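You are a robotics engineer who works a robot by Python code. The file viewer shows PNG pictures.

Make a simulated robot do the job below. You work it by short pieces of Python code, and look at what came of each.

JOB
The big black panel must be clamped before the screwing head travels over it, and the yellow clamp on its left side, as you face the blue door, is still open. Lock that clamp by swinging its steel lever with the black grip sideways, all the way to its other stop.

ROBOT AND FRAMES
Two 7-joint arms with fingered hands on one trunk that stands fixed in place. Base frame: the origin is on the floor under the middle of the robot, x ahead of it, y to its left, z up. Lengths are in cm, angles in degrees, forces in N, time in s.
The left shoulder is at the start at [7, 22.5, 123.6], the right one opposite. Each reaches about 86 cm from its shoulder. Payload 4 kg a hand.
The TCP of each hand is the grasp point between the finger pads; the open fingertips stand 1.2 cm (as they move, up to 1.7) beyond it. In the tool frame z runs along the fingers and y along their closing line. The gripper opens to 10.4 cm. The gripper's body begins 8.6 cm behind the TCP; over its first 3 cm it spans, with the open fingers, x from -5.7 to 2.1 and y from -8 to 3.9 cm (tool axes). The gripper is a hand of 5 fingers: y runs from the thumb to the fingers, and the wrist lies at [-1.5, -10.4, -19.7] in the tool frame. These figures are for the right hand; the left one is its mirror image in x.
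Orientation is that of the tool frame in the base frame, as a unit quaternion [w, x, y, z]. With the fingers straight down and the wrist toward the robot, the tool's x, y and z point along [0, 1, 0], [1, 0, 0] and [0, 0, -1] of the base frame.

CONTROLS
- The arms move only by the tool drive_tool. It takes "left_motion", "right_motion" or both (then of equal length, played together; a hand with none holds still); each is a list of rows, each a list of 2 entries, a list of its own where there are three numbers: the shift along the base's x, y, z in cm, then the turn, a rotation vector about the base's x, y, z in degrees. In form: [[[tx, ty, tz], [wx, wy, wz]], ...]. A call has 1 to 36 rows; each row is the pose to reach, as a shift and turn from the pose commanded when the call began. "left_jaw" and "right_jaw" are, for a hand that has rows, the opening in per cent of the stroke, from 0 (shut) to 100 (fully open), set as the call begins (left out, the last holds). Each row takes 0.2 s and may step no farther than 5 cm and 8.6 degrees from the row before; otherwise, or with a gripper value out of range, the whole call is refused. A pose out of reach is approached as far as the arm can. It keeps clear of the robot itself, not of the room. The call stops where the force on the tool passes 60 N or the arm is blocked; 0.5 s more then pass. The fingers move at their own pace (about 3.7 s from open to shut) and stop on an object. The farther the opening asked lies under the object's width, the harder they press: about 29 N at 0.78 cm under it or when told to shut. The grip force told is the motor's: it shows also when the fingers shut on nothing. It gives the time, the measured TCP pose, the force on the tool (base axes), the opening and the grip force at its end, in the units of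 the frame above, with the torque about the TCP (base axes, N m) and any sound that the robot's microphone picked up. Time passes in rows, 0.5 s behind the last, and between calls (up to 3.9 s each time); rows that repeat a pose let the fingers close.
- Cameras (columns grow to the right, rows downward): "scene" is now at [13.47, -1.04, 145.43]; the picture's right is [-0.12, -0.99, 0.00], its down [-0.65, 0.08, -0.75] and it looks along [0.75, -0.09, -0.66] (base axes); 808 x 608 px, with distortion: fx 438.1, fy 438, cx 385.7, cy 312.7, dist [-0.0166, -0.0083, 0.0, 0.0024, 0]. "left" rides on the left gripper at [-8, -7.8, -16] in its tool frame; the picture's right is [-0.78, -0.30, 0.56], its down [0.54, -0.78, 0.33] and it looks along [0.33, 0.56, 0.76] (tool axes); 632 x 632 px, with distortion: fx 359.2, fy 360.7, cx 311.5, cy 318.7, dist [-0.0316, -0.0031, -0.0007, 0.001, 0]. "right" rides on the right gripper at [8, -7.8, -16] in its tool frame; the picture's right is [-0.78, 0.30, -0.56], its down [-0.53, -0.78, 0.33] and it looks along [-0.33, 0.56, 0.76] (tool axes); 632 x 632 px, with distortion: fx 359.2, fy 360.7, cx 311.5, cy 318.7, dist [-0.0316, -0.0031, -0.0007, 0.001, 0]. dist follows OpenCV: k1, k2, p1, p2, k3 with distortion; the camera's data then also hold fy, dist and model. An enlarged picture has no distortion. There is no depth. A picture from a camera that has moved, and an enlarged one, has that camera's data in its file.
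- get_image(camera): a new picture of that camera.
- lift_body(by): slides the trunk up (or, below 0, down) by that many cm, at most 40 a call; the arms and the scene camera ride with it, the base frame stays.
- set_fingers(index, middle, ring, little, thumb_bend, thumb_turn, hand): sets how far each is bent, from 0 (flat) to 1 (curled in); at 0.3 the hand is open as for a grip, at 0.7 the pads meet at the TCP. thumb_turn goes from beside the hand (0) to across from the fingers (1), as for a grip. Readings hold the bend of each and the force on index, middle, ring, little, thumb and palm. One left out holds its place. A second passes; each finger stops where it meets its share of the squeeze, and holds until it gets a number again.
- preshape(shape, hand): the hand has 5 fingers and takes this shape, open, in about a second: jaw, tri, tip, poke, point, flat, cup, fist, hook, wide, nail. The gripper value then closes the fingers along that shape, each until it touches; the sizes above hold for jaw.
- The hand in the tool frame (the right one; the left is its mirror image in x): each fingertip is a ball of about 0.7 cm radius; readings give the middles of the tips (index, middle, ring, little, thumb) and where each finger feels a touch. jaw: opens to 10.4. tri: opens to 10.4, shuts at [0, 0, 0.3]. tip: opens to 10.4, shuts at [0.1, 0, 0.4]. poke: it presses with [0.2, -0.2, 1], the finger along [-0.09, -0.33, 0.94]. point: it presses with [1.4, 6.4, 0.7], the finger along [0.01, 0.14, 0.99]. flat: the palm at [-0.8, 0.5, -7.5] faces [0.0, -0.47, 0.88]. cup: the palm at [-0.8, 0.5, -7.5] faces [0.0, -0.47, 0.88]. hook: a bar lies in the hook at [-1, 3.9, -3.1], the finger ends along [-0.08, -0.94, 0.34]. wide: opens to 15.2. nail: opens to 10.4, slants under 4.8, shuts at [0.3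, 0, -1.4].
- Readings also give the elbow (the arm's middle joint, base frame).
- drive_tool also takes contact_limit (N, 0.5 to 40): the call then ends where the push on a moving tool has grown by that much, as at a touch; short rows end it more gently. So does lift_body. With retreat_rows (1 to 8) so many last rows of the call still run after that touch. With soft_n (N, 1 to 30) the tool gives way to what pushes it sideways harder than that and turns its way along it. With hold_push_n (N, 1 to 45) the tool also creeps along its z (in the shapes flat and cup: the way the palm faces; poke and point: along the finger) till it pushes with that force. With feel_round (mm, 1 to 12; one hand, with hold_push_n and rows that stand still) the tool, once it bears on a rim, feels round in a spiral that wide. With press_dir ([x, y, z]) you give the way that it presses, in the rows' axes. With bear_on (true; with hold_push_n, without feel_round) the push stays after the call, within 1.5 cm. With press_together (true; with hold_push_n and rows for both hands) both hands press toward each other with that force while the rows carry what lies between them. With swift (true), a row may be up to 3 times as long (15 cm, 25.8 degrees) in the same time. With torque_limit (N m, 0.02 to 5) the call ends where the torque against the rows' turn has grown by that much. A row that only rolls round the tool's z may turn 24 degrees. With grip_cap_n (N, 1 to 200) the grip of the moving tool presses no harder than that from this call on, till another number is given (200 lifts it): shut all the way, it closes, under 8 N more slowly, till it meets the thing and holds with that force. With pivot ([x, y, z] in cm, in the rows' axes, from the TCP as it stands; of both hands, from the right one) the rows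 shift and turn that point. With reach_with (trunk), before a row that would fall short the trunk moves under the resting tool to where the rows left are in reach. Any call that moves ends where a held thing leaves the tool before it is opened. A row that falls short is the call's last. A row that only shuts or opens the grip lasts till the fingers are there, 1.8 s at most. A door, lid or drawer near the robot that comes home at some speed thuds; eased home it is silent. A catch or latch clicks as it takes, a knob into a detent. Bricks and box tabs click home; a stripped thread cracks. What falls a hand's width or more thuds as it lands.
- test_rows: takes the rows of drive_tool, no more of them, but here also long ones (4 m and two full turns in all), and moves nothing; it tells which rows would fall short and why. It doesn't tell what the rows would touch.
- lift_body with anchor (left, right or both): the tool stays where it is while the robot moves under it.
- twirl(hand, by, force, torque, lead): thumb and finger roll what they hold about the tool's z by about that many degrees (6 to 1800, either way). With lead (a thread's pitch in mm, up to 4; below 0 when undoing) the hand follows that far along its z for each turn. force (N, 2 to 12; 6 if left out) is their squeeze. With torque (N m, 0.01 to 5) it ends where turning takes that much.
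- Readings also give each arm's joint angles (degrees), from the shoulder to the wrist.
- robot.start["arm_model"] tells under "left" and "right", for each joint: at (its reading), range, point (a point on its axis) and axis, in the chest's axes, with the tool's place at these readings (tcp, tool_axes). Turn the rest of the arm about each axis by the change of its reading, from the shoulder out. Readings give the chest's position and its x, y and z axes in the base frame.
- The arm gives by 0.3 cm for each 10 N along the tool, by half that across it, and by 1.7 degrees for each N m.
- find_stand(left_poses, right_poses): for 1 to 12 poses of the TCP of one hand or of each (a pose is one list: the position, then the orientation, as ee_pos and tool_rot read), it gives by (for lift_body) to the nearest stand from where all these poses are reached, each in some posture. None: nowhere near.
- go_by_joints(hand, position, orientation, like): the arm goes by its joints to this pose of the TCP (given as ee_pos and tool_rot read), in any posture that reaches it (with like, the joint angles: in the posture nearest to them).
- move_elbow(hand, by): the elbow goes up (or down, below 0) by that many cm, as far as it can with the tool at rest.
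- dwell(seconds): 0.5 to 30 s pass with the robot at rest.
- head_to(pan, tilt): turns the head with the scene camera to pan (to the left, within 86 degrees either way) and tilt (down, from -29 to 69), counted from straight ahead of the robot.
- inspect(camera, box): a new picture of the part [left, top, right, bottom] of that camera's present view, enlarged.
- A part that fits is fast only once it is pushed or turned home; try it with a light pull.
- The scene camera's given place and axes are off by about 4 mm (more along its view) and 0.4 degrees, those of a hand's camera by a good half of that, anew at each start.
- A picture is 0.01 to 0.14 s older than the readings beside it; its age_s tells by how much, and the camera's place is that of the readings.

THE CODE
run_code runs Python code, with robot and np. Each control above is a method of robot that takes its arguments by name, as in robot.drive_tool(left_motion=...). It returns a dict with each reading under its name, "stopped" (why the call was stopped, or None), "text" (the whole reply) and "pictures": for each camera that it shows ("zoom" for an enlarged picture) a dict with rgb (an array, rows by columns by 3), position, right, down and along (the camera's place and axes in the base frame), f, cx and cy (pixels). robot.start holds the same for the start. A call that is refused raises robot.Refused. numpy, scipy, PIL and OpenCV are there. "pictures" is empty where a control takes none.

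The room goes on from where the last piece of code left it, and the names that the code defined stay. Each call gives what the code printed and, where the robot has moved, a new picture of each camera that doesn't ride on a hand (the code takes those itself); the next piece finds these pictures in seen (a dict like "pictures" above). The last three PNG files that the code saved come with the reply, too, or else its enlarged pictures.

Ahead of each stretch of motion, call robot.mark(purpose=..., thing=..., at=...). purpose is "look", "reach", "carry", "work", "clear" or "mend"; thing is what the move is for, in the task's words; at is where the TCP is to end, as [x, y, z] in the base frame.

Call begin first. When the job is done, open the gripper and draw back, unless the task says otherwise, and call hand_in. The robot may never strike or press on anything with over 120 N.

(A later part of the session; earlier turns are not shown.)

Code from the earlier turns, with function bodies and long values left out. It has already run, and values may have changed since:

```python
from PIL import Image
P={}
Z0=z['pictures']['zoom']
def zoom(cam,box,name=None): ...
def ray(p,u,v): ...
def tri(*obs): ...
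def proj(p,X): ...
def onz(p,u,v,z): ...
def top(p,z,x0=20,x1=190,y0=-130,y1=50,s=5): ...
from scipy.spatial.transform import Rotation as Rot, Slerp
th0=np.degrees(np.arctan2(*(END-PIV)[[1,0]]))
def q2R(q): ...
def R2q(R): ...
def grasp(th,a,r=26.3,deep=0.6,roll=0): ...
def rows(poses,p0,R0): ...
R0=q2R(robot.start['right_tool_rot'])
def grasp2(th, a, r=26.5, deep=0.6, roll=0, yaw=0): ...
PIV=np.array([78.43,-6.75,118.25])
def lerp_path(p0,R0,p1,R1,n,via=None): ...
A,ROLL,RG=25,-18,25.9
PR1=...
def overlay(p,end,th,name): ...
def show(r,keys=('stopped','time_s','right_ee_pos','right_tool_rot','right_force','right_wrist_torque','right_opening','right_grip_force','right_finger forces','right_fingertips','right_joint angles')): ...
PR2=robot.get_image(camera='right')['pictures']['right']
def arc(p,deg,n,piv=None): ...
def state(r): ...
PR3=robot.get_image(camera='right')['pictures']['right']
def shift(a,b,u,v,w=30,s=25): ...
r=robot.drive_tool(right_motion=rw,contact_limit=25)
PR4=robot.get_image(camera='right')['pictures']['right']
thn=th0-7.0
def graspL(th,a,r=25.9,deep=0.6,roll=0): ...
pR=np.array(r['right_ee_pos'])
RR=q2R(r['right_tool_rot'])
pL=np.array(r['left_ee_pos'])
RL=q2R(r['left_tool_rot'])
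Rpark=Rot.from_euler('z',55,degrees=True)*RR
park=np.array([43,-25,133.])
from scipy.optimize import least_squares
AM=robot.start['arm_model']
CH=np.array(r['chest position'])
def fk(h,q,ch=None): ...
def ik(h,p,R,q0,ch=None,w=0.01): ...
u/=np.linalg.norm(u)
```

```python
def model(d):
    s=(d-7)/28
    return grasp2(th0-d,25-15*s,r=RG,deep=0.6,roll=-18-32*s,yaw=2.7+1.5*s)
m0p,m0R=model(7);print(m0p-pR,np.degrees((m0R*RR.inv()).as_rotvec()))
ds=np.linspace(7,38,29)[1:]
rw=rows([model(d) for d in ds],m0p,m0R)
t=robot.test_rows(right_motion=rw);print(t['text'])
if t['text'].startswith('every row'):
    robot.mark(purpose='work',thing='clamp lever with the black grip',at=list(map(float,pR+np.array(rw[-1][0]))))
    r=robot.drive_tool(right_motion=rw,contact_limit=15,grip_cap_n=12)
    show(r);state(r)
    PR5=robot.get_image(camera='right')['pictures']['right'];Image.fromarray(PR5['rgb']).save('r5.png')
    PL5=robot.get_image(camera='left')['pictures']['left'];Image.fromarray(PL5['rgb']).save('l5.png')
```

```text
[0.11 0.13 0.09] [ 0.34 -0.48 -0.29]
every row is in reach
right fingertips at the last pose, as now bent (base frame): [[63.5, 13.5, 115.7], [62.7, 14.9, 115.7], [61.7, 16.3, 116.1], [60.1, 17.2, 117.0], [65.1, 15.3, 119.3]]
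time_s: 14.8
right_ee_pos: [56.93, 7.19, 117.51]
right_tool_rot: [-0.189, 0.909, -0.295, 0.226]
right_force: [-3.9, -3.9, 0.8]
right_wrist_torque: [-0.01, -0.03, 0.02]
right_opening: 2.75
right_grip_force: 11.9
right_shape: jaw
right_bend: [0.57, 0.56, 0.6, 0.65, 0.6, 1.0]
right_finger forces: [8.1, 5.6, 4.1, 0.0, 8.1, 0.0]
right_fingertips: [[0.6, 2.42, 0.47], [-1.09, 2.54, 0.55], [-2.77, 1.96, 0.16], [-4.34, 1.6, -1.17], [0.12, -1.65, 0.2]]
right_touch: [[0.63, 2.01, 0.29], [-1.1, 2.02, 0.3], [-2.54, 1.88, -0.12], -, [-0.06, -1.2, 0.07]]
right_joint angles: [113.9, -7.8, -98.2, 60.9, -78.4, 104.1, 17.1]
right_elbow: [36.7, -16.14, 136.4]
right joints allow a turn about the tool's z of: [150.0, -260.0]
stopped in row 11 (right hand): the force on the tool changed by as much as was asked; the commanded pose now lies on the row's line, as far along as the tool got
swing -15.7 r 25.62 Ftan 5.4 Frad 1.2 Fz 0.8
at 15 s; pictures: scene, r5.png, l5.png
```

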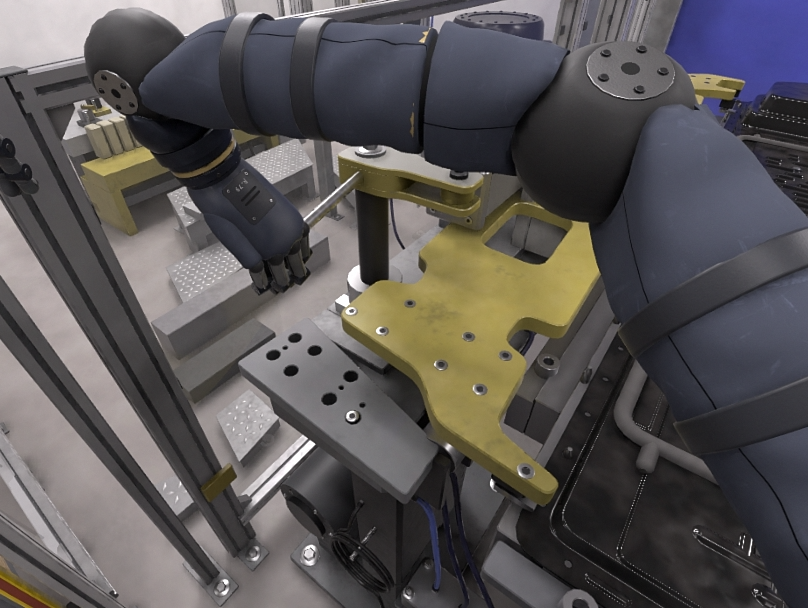

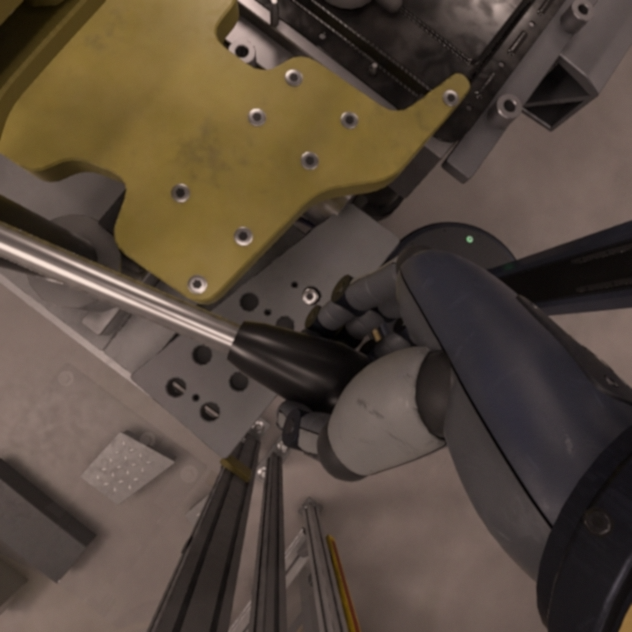

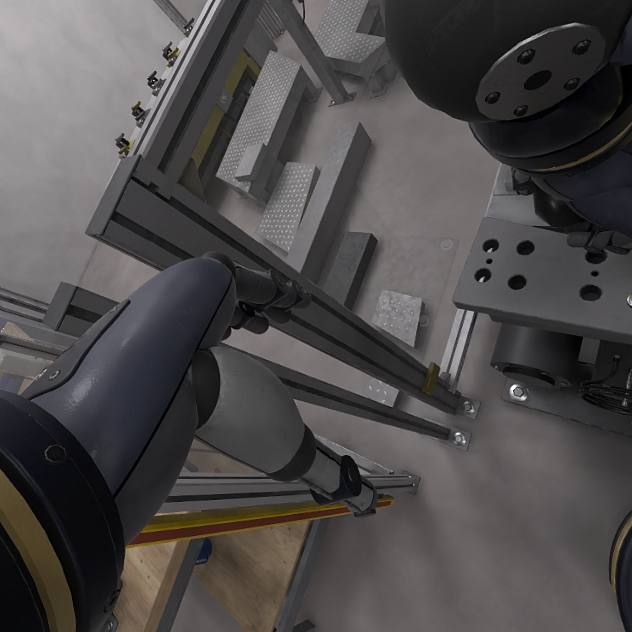

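```python
S5=seen['scene']
print('plate moved',onz(S5,525,471,101.3)-onz(P['scene'],497,453,101.3), tri((S5,525,471),(PR5,450,97)))
Zf=zoom('scene',[440,380,680,560],'zf.png');Zg=zoom('scene',[280,100,520,300],'zg.png');Zh=zoom('right',[340,0,540,200],'zh.png')
def lever(p,u,v):
    X=onz(p,u,v,118.25)-PIV;return round(float(np.degrees(np.arctan2(X[1],X[0]))-th0),1),round(float(np.linalg.norm(X)),1)
print([lever(*o) for o in [(PR1,190,378),(PR2,226,351),(PR3,225,353),(PR4,229,344),(PR5,235,339)]])
```

```text
plate moved [-2.53 -2.43  0.  ] (array([ 35.81, -19.2 , 101.21]), [0.05, 0.05])
zf.png (609, 808, 3) {'f': 1452.0, 'cx': -179.8, 'cy': -223.3}
zg.png (609, 808, 3) {'f': 1324.8, 'cx': 361.8, 'cy': 647.6}
zh.png (632, 632, 3) {'f': 1066.3, 'cx': -80.4, 'cy': 983.7}
[(0.2, 21.1), (0.3, 21.2), (0.1, 21.4), (-5.4, 21.2), (-13.3, 21.4)]
at 15 s; pictures: zf.png, zg.png, zh.png
```

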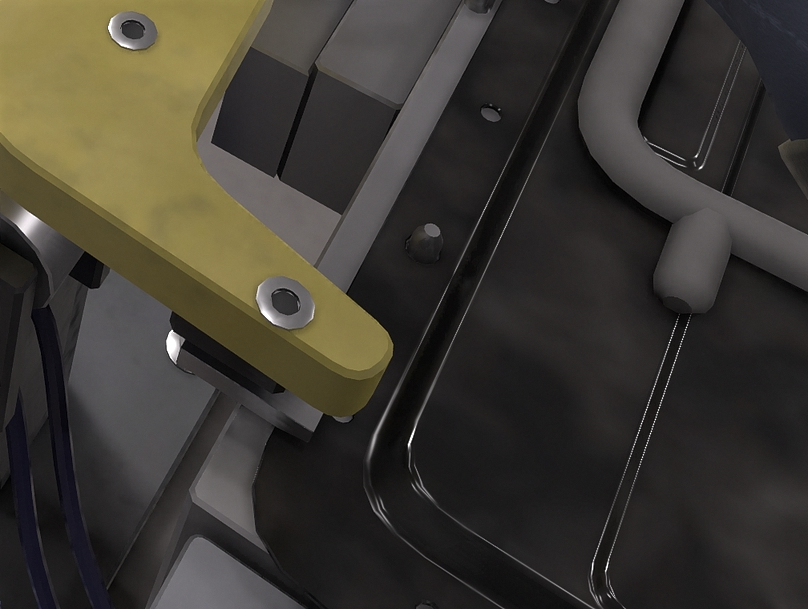

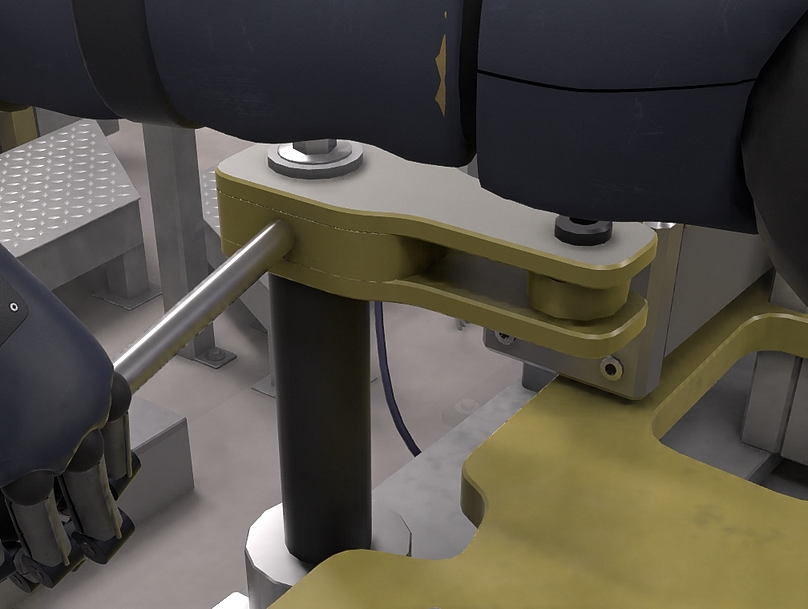

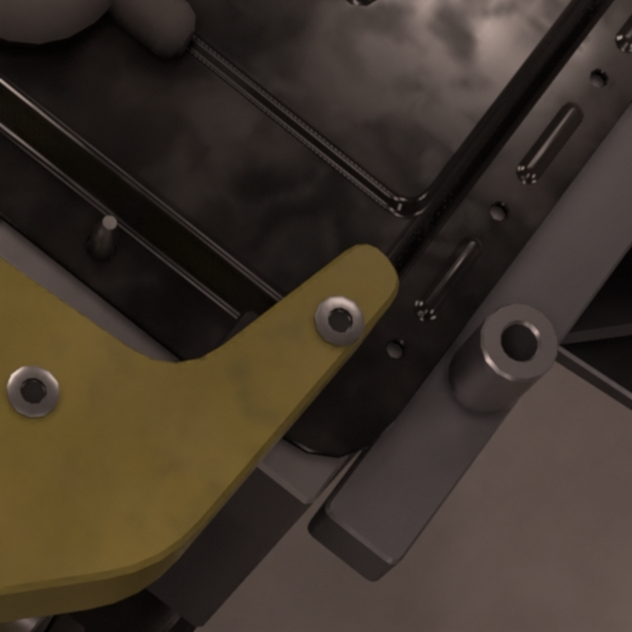

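```python
pR=np.array(r['right_ee_pos']);RR=q2R(r['right_tool_rot'])
for d in (15.7,17,18,19): print(d,np.degrees((model(d)[1]*RR.inv()).as_rotvec()))
def go_on(pR,RR,deg,n,rollrate,tiltrate):
    c=pR-0.6*RR.as_matrix()[:,2];out=(c-PIV)*[1,1,0];out/=np.linalg.norm(out);o=[]
    for i in range(1,n+1):
        d=deg*i/n;Q=Rot.from_euler('z',-d,degrees=True)
        R=Q*Rot.from_rotvec(-out*np.radians(rollrate*d))*RR*Rot.from_euler('y',-tiltrate*d,degrees=True)
        o.append((PIV+Q.apply(c-PIV)+0.6*R.as_matrix()[:,2],R))
    return o
for rr,tr in [(0,0),(0,0.5),(0.5,0.5),(1,0.5)]:
    ps=go_on(pR,RR,20,20,rr,tr)
    print(rr,tr,ps[-1][1].as_matrix()[:,0],robot.test_rows(right_motion=rows(ps,pR,RR))['text'].split('\n')[0][:150])
ps=go_on(pR,RR,16,20,0.8,0.5);rw=rows(ps,pR,RR)
t=robot.test_rows(right_motion=rw);print(t['text'])
if t['text'].startswith('every row'):
    robot.mark(purpose='work',thing='clamp lever with the black grip',at=list(map(float,ps[-1][0])))
    r=robot.drive_tool(right_motion=rw,contact_limit=28,grip_cap_n=200)
    show(r);state(r)
    PR6=robot.get_image(camera='right')['pictures']['right'];Image.fromarray(PR6['rgb']).save('r6.png')
    Zi=zoom('scene',[440,380,680,560],'zi.png');Zj=zoom('scene',[280,100,520,300],'zj.png')
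```

```text
15.7 [-0.66 -0.05  0.86]
17 [ 0.93 -0.29 -0.03]
18 [ 2.15 -0.49 -0.71]
19 [ 3.36 -0.72 -1.38]
0 0 [ 0.47 -0.83  0.3 ] right hand would fall short: row 9, 10, 11, 12, 13, 14, 15, 16, 17, 18, 19, 20 (row 9: the arm would meet the robot's body; short by 0.4 cm and 1.0 de
0 0.5 [ 0.56 -0.82  0.15] right hand would fall short: row 10, 11, 12, 13, 14, 15, 16, 17, 18, 19, 20 (row 10: the arm would meet the robot's body; short by 0.8 cm and 1.0 degr
0.5 0.5 [ 0.54 -0.83  0.14] right hand would fall short: row 14, 15, 16, 17, 18, 19, 20 (row 14: the arm would meet the robot's body; short by 0.4 cm and 1.0 degrees; no clear po
1 0.5 [ 0.52 -0.85  0.12] every row is in reach
every row is in reach
right fingertips at the last pose, as now bent (base frame): [[61.1, 11.3, 115.7], [60.0, 12.6, 115.4], [59.1, 14.1, 115.7], [57.6, 15.2, 116.7], [62.8, 13.8, 118.6]]
time_s: 19.3
right_ee_pos: [61.91, 12.89, 117.0]
right_tool_rot: [-0.283, 0.84, -0.402, 0.231]
right_force: [-0.9, -2.5, -12.2]
right_wrist_torque: [0.02, -0.2, -0.1]
right_opening: 1.6
right_grip_force: 28.6
right_shape: jaw
right_bend: [0.59, 0.63, 0.66, 0.69, 0.65, 1.0]
right_finger forces: [21.0, 9.0, 4.8, 0.1, 20.5, 0.1]
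right_fingertips: [[0.68, 2.18, 0.46], [-1.19, 1.58, 0.42], [-2.76, 1.27, -0.08], [-4.23, 1.11, -1.24], [0.19, -0.61, -0.07]]
right_touch: [[0.76, 2.34, -0.65], [-1.0, 2.23, -0.65], [-2.43, 1.68, -0.8], -, [0.04, -0.42, -0.57]]
right_joint angles: [109.9, -16.6, -96.2, 40.5, -79.1, 95.5, 20.4]
right_elbow: [36.34, -11.2, 133.79]
right joints allow a turn about the tool's z of: [130.0, -170.0]
heard: click
swing -32.7 r 25.66 Ftan 2.3 Frad -1.3 Fz -12.2
zi.png (609, 808, 3) {'f': 1452.0, 'cx': -179.8, 'cy': -223.3}
zj.png (609, 808, 3) {'f': 1324.8, 'cx': 361.8, 'cy': 647.6}
at 19 s; pictures: scene, r6.png, zi.png, zj.png
```

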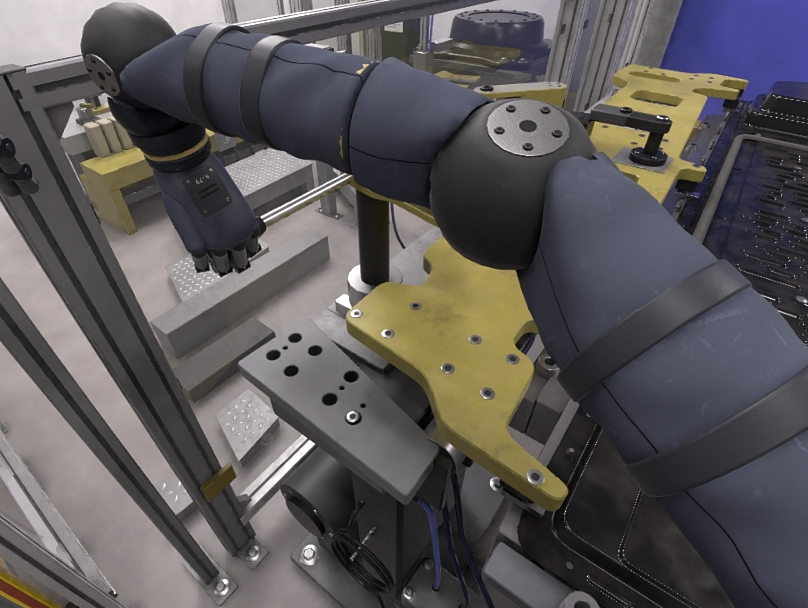

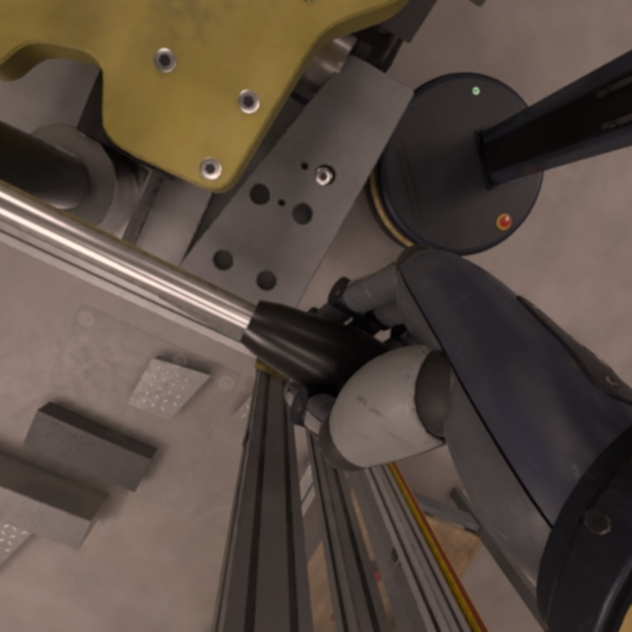

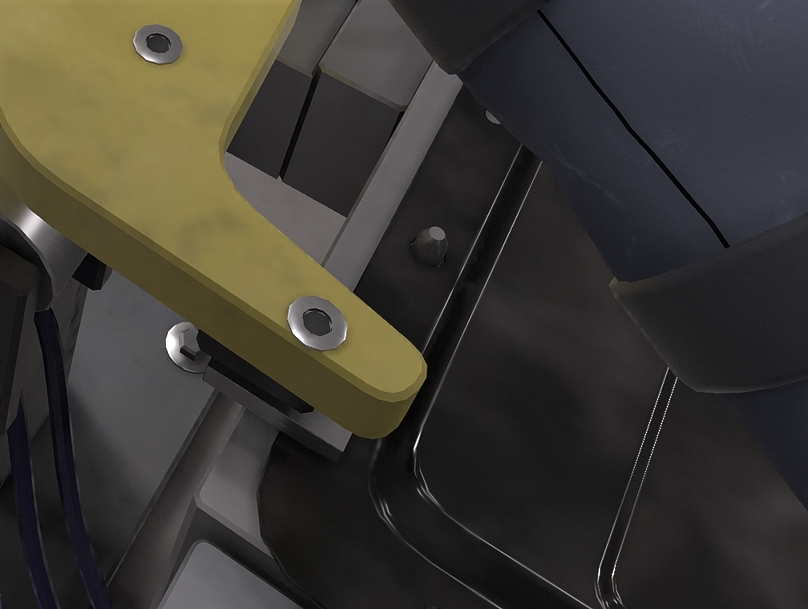

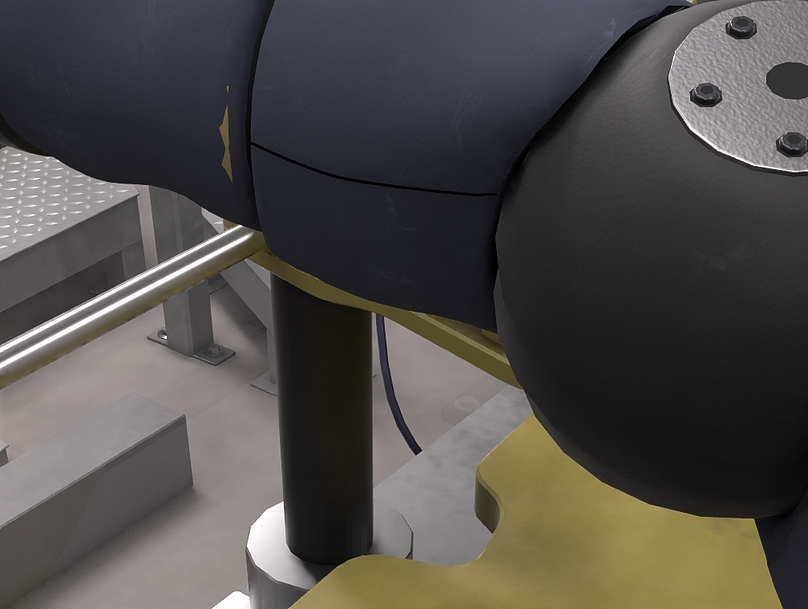

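```python
S6=seen['scene']
print('lever',lever(PR6,251,320),lever(PR6,20,213),'scene',lever(S6,280,212))
print('plate moved',onz(S6,535,477,101.3)-onz(P['scene'],497,453,101.3))
pR=np.array(r['right_ee_pos']);RR=q2R(r['right_tool_rot'])
la=lever(PR6,251,320)[0]-0.2;t_=np.radians(th0+la);kc=PIV+25.9*np.array([np.cos(t_),np.sin(t_),0])
print('knob in tool',RR.inv().apply(kc-pR))
def go_on2(pR,RR,c,deg,n,rollrate,tiltrate):
    ct=RR.inv().apply(c-pR);out=(c-PIV)*[1,1,0];out/=np.linalg.norm(out);o=[]
    for i in range(1,n+1):
        d=deg*i/n;Q=Rot.from_euler('z',-d,degrees=True)
        R=Q*Rot.from_rotvec(-out*np.radians(rollrate*d))*RR*Rot.from_euler('y',-tiltrate*d,degrees=True)
        o.append((PIV+Q.apply(c-PIV)-R.apply(ct),R))
    return o
for rr,tr in [(0,0),(0.8,0.5),(1.2,0.5),(1.6,0.5)]:
    ps=go_on2(pR,RR,kc,15,15,rr,tr)
    print(rr,tr,'wrist',ps[-1][0]+ps[-1][1].apply([-1.5,-10.4,-19.7]),robot.test_rows(right_motion=rows(ps,pR,RR))['text'].split('\n')[0][:150])
print('wrist now',pR+RR.apply([-1.5,-10.4,-19.7]), r['left_force'])
PL6=robot.get_image(camera='left')['pictures']['left'];Image.fromarray(PL6['rgb']).save('l6.png')
```

```text
lever (-27.5, 21.4) (-27.9, 10.4) scene (-27.4, 18.3)
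plate moved [-3.15 -3.11  0.  ]
knob in tool [ 0.25  0.85 -2.42]
0 0 wrist [ 60.72  19.24 138.08] right hand would fall short: row 3, 4, 5, 6, 7, 8, 9, 10, 11, 12, 13, 14, 15 (row 3: the arm would meet the robot's body; short by 0.6 cm and 1.0 degr
0.8 0.5 wrist [ 57.85  15.05 137.49] right hand would fall short: row 5, 6, 7, 8, 9, 10, 11, 12, 13, 14, 15 (row 5: the arm would meet the robot's body; short by 0.5 cm and 1.0 degrees; n
1.2 0.5 wrist [ 56.14  14.06 136.66] every row is in reach
1.6 0.5 wrist [ 54.52  13.12 135.63] every row is in reach
wrist now [ 54.6   13.77 138.08] [0.3, 0.2, -0.2]
at 19 s; pictures: scene, l6.png
```

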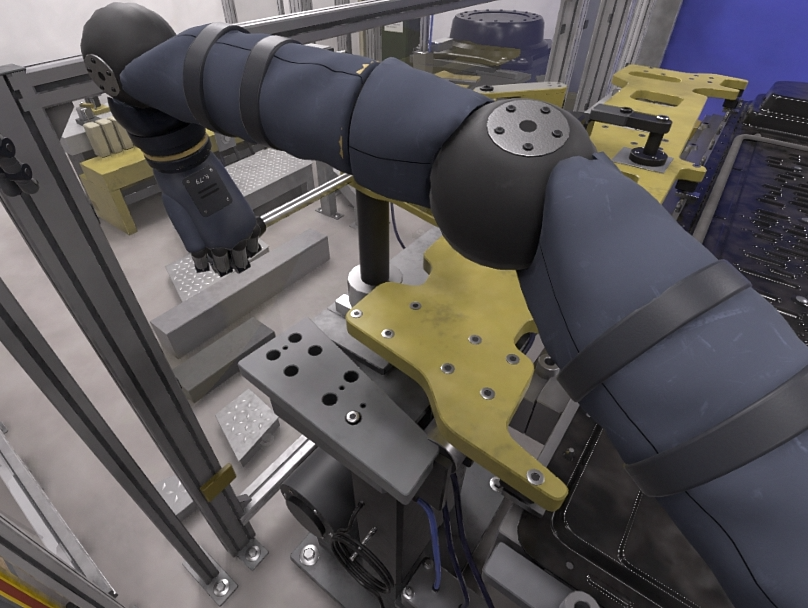

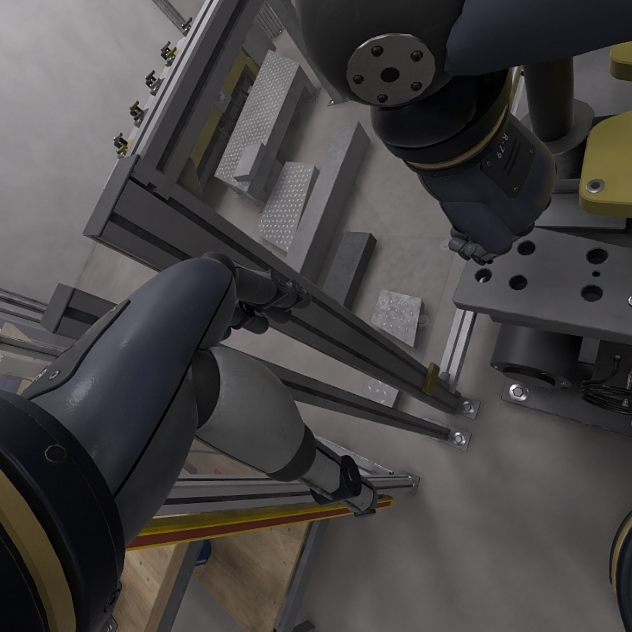

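```python
ps=go_on2(pR,RR,kc,11,14,1.25,0.4)
ps=[(p+np.array([0,0,-0.15*min(1,(i+1)/3)]),R) for i,(p,R) in enumerate(ps)]
rw=rows(ps,pR,RR)
t=robot.test_rows(right_motion=rw);print(t['text'])
if t['text'].startswith('every row'):
    robot.mark(purpose='work',thing='clamp lever with the black grip',at=list(map(float,ps[-1][0])))
    r=robot.drive_tool(right_motion=rw,contact_limit=30)
    show(r);state(r)
    PR7=robot.get_image(camera='right')['pictures']['right'];Image.fromarray(PR7['rgb']).save('r7.png')
    Zk=zoom('scene',[440,380,680,560],'zk.png');Zl=zoom('scene',[280,100,520,300],'zl.png')
```

```text
every row is in reach
right fingertips at the last pose, as now bent (base frame): [[65.5, 14.9, 116.0], [64.9, 16.6, 116.4], [63.9, 18.0, 116.8], [62.5, 19.0, 117.4], [66.1, 16.0, 118.6]]
time_s: 21.1
right_ee_pos: [62.62, 13.08, 116.8]
right_tool_rot: [-0.311, 0.818, -0.417, 0.245]
right_force: [-7.4, -11.7, -10.0]
right_wrist_torque: [0.15, -0.36, 0.11]
right_opening: 1.54
right_grip_force: 29.7
right_shape: jaw
right_bend: [0.58, 0.66, 0.68, 0.69, 0.66, 1.0]
right_finger forces: [26.2, 9.7, 1.8, 0.1, 17.5, 0.1]
right_fingertips: [[0.6, 2.19, 0.48], [-1.18, 1.27, 0.32], [-2.71, 1.2, -0.04], [-4.23, 1.11, -1.24], [0.07, -0.12, -0.18]]
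right_touch: [[0.62, 2.65, -1.6], [-1.14, 2.87, -1.9], [-2.53, 2.37, -1.93], -, [0.14, -0.19, -1.03]]
right_joint angles: [109.4, -15.1, -96.3, 43.4, -80.3, 91.3, 24.6]
right_elbow: [36.79, -11.77, 133.69]
right joints allow a turn about the tool's z of: [120.0, -160.0]
stopped in row 7 (right hand): the force on the tool changed by as much as was asked; the commanded pose now lies on the row's line, as far along as the tool got
swing -34.2 r 25.36 Ftan 13.1 Frad -4.5 Fz -10.0
zk.png (609, 808, 3) {'f': 1452.0, 'cx': -179.8, 'cy': -223.3}
zl.png (609, 808, 3) {'f': 1324.8, 'cx': 361.8, 'cy': 647.6}
at 21 s; pictures: scene, r7.png, zk.png, zl.png
```

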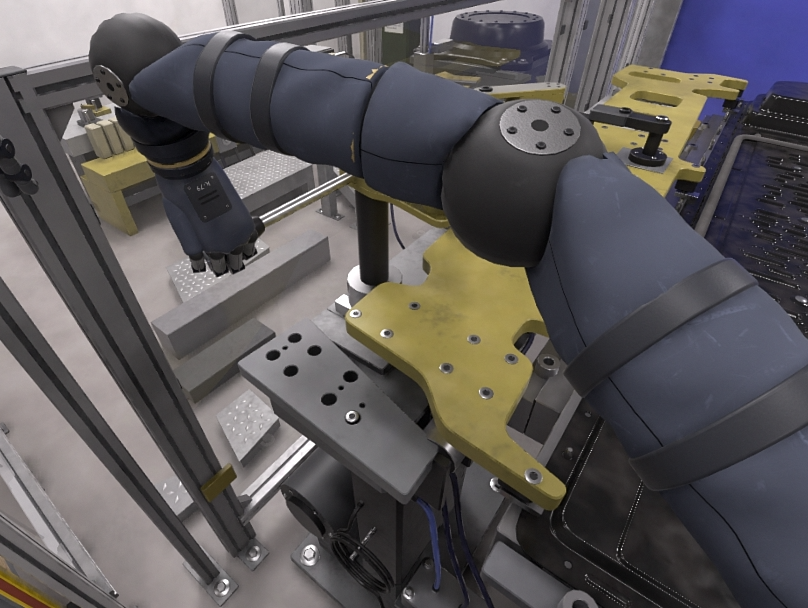

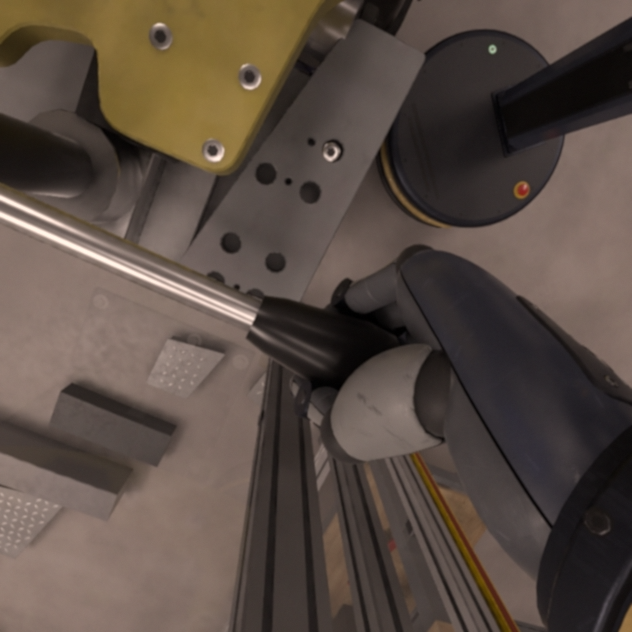

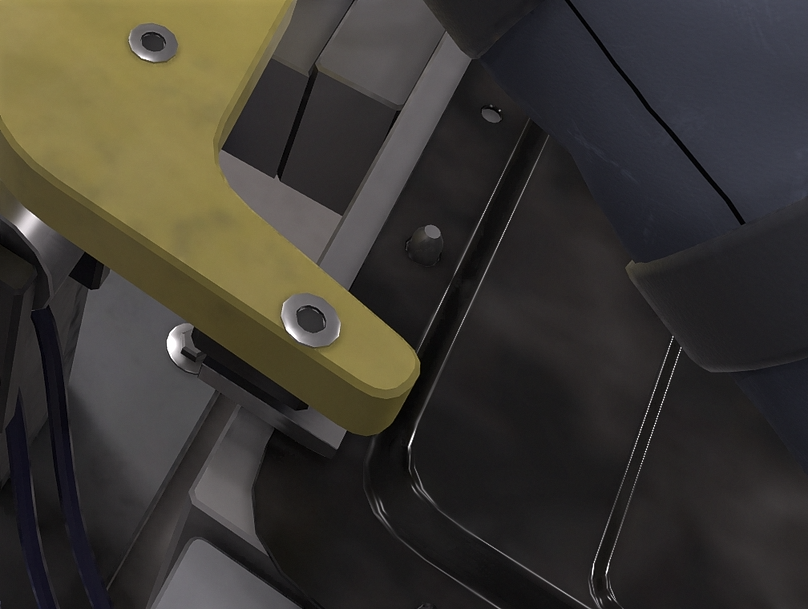

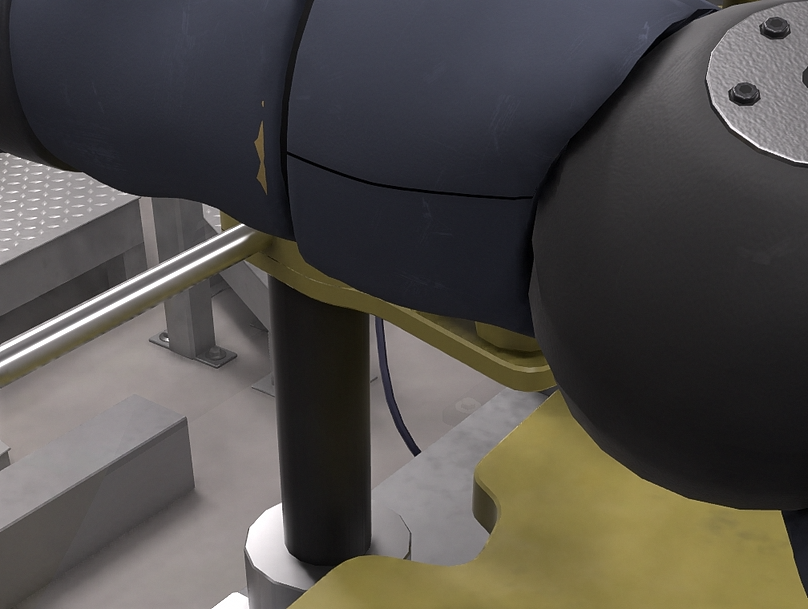

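```python
print('lever',lever(PR7,256,316))
pR=np.array(r['right_ee_pos']);RR=q2R(r['right_tool_rot']);M=RR.as_matrix()
print('knob in tool',RR.inv().apply(kc-pR))
p1=pR-8*M[:,2]+1.0*M[:,1]
pend=np.array([46,-24,132.]);Rend=Slerp([0,1],Rot.concatenate([RR,R0]))(0.45)
path=[(pR+(p1-pR)*s,RR) for s in (0.12,0.35,0.65,1.0)]+lerp_path(p1,RR,pend,Rend,13,via=p1-10*M[:,2])
rw=rows(path,pR,RR)
t=robot.test_rows(right_motion=rw);print(t['text'])
if t['text'].startswith('every row'):
    robot.mark(purpose='clear',thing='clamp lever with the black grip',at=list(map(float,pend)))
    r=robot.drive_tool(right_motion=[[[0,0,0],[0,0,0]]],right_jaw=90)
    show(r)
    if r['right_opening']>7 and max(r['right_finger forces'])<1:
        r=robot.drive_tool(right_motion=rw)
        show(r)
    Zm=zoom('scene',[440,380,680,560],'zm.png');Zn=zoom('scene',[200,80,520,320],'zn.png');Zo=zoom('scene',[560,40,800,220],'zo.png')
```

```text
lever (-27.7, 21.4)
knob in tool [ 0.14  1.   -3.12]
every row is in reach
right fingertips at the last pose, as now bent (base frame): [[47.4, -25.2, 131.2], [45.4, -24.8, 131.1], [43.9, -25.0, 130.9], [42.2, -25.8, 131.3], [46.0, -23.5, 132.5]]
time_s: 24.5
right_ee_pos: [62.54, 13.2, 116.75]
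right_tool_rot: [-0.311, 0.818, -0.42, 0.242]
right_force: [-0.7, 0.6, -0.2]
right_mean force: [-0.92, -0.96, -1.75]
right_wrist_torque: [-0.02, 0.01, 0.05]
right_opening: 9.36
right_grip_force: 0.0
right_shape: jaw
right_bend: [0.34, 0.34, 0.34, 0.34, 0.33, 0.98]
right_finger forces: [0.0, 0.0, 0.0, 0.0, 0.0, 0.1]
right_fingertips: [[0.62, 5.44, 0.41], [-1.21, 5.31, 0.38], [-2.74, 5.44, 0.08], [-4.38, 5.35, -1.65], [0.06, -5.49, 0.32]]
right_joint angles: [109.2, -15.0, -96.1, 43.3, -80.0, 91.3, 24.8]
right_elbow: [36.71, -12.07, 133.81]
right joints allow a turn about the tool's z of: [120.0, -160.0]
time_s: 28.5
right_ee_pos: [45.85, -23.49, 132.28]
right_tool_rot: [-0.208, 0.957, 0.118, 0.165]
right_force: [1.5, -0.3, 0.4]
right_wrist_torque: [-0.01, -0.01, -0.03]
right_opening: 9.36
right_grip_force: 0.2
right_shape: jaw
right_bend: [0.34, 0.34, 0.34, 0.34, 0.33, 0.98]
right_finger forces: [0.0, 0.0, 0.1, 0.1, 0.0, 0.0]
right_fingertips: [[0.62, 5.44, 0.41], [-1.21, 5.31, 0.38], [-2.74, 5.44, 0.08], [-4.38, 5.35, -1.65], [0.06, -5.49, 0.32]]
right_joint angles: [141.6, 52.2, -98.8, 107.8, -75.6, 106.5, -44.9]
right_elbow: [20.81, -47.25, 140.68]
right joints allow a turn about the tool's z of: [220.0, -110.0]
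zm.png (609, 808, 3) {'f': 1452.0, 'cx': -179.8, 'cy': -223.3}
zn.png (609, 808, 3) {'f': 1095.3, 'cx': 471.1, 'cy': 589.7}
zo.png (609, 808, 3) {'f': 1400.5, 'cx': -557.7, 'cy': 904.2}
at 29 s; pictures: scene, zm.png, zn.png, zo.png
```

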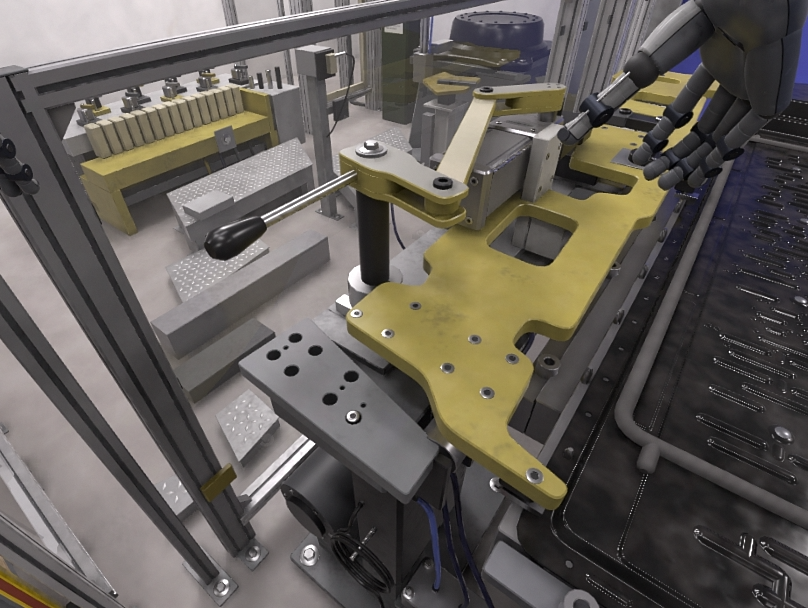

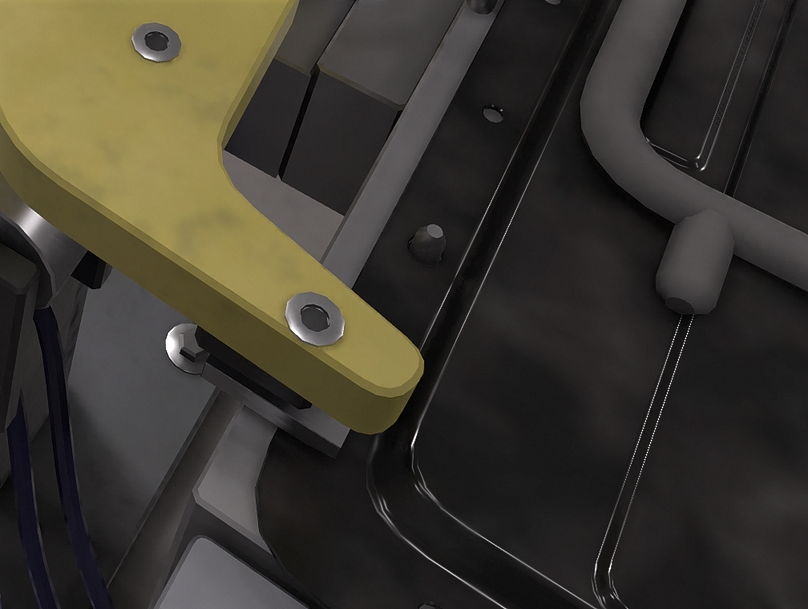

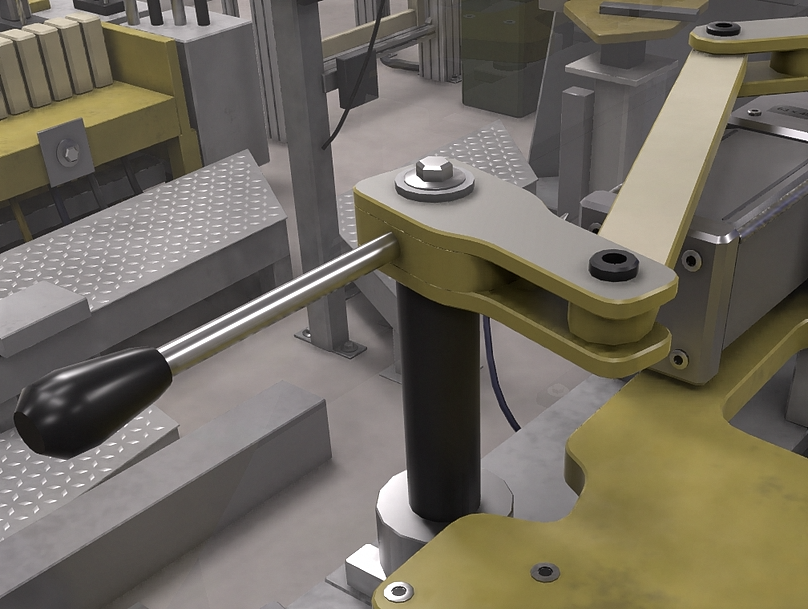

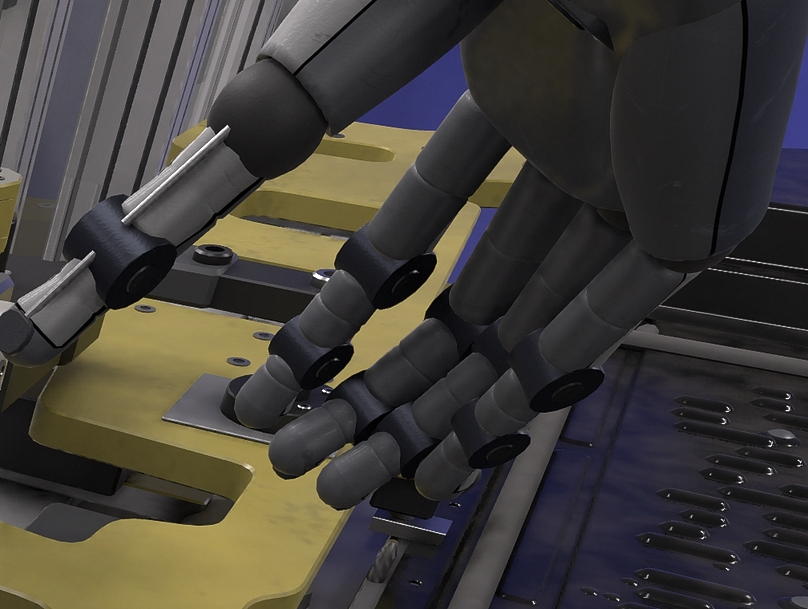

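```python
Zp=zoom('scene',[280,100,520,300],'zp.png')
for n,u,v in [('rod',60,335),('rod2',130,300),('post foot',290,545),('plate notch',480,530)]: print(n,shift(Zl,Zp,u,v))
print('now',lever(Zn,160,365),lever(Zn,29,431),'start',lever(Z0,213,420),lever(Z0,149,546))
print('plate',onz(Zk,310,319,101.3),onz(Zm,315,318,101.3))
```

```text
zp.png (609, 808, 3) {'f': 1324.8, 'cx': 361.8, 'cy': 647.6}
rod (1.99, 0.99, 1.0)
rod2 (2.04, 1.02, 1.0)
post foot (2.03, -0.11, 1.0)
plate notch (1.91, 0.36, 0.99)
now (-26.8, 21.6) (-27.1, 29.2) start (0.8, 21.0) (0.5, 29.2)
plate [ 35.15 -19.86 101.3 ] [ 35.17 -19.85 101.3 ]
at 29 s; pictures: zp.png
```

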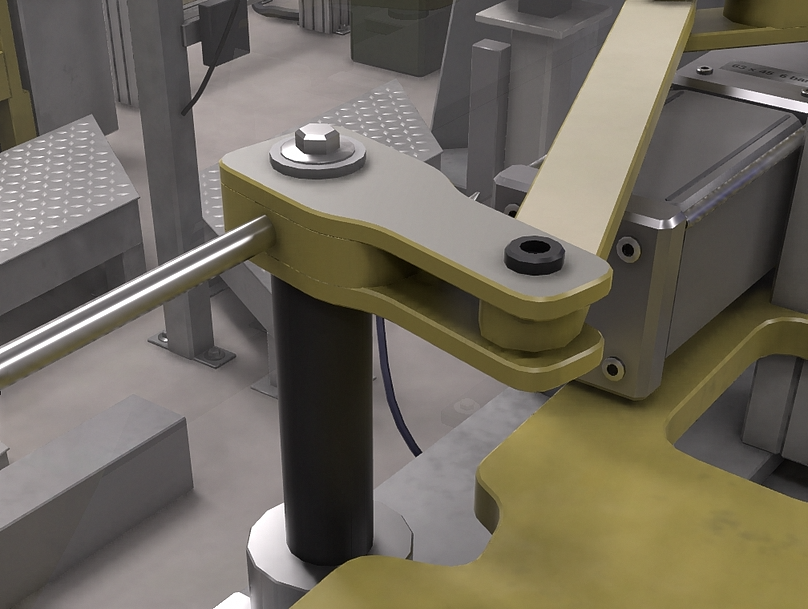

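Request:
hand_in()

```text
Handed in.
```

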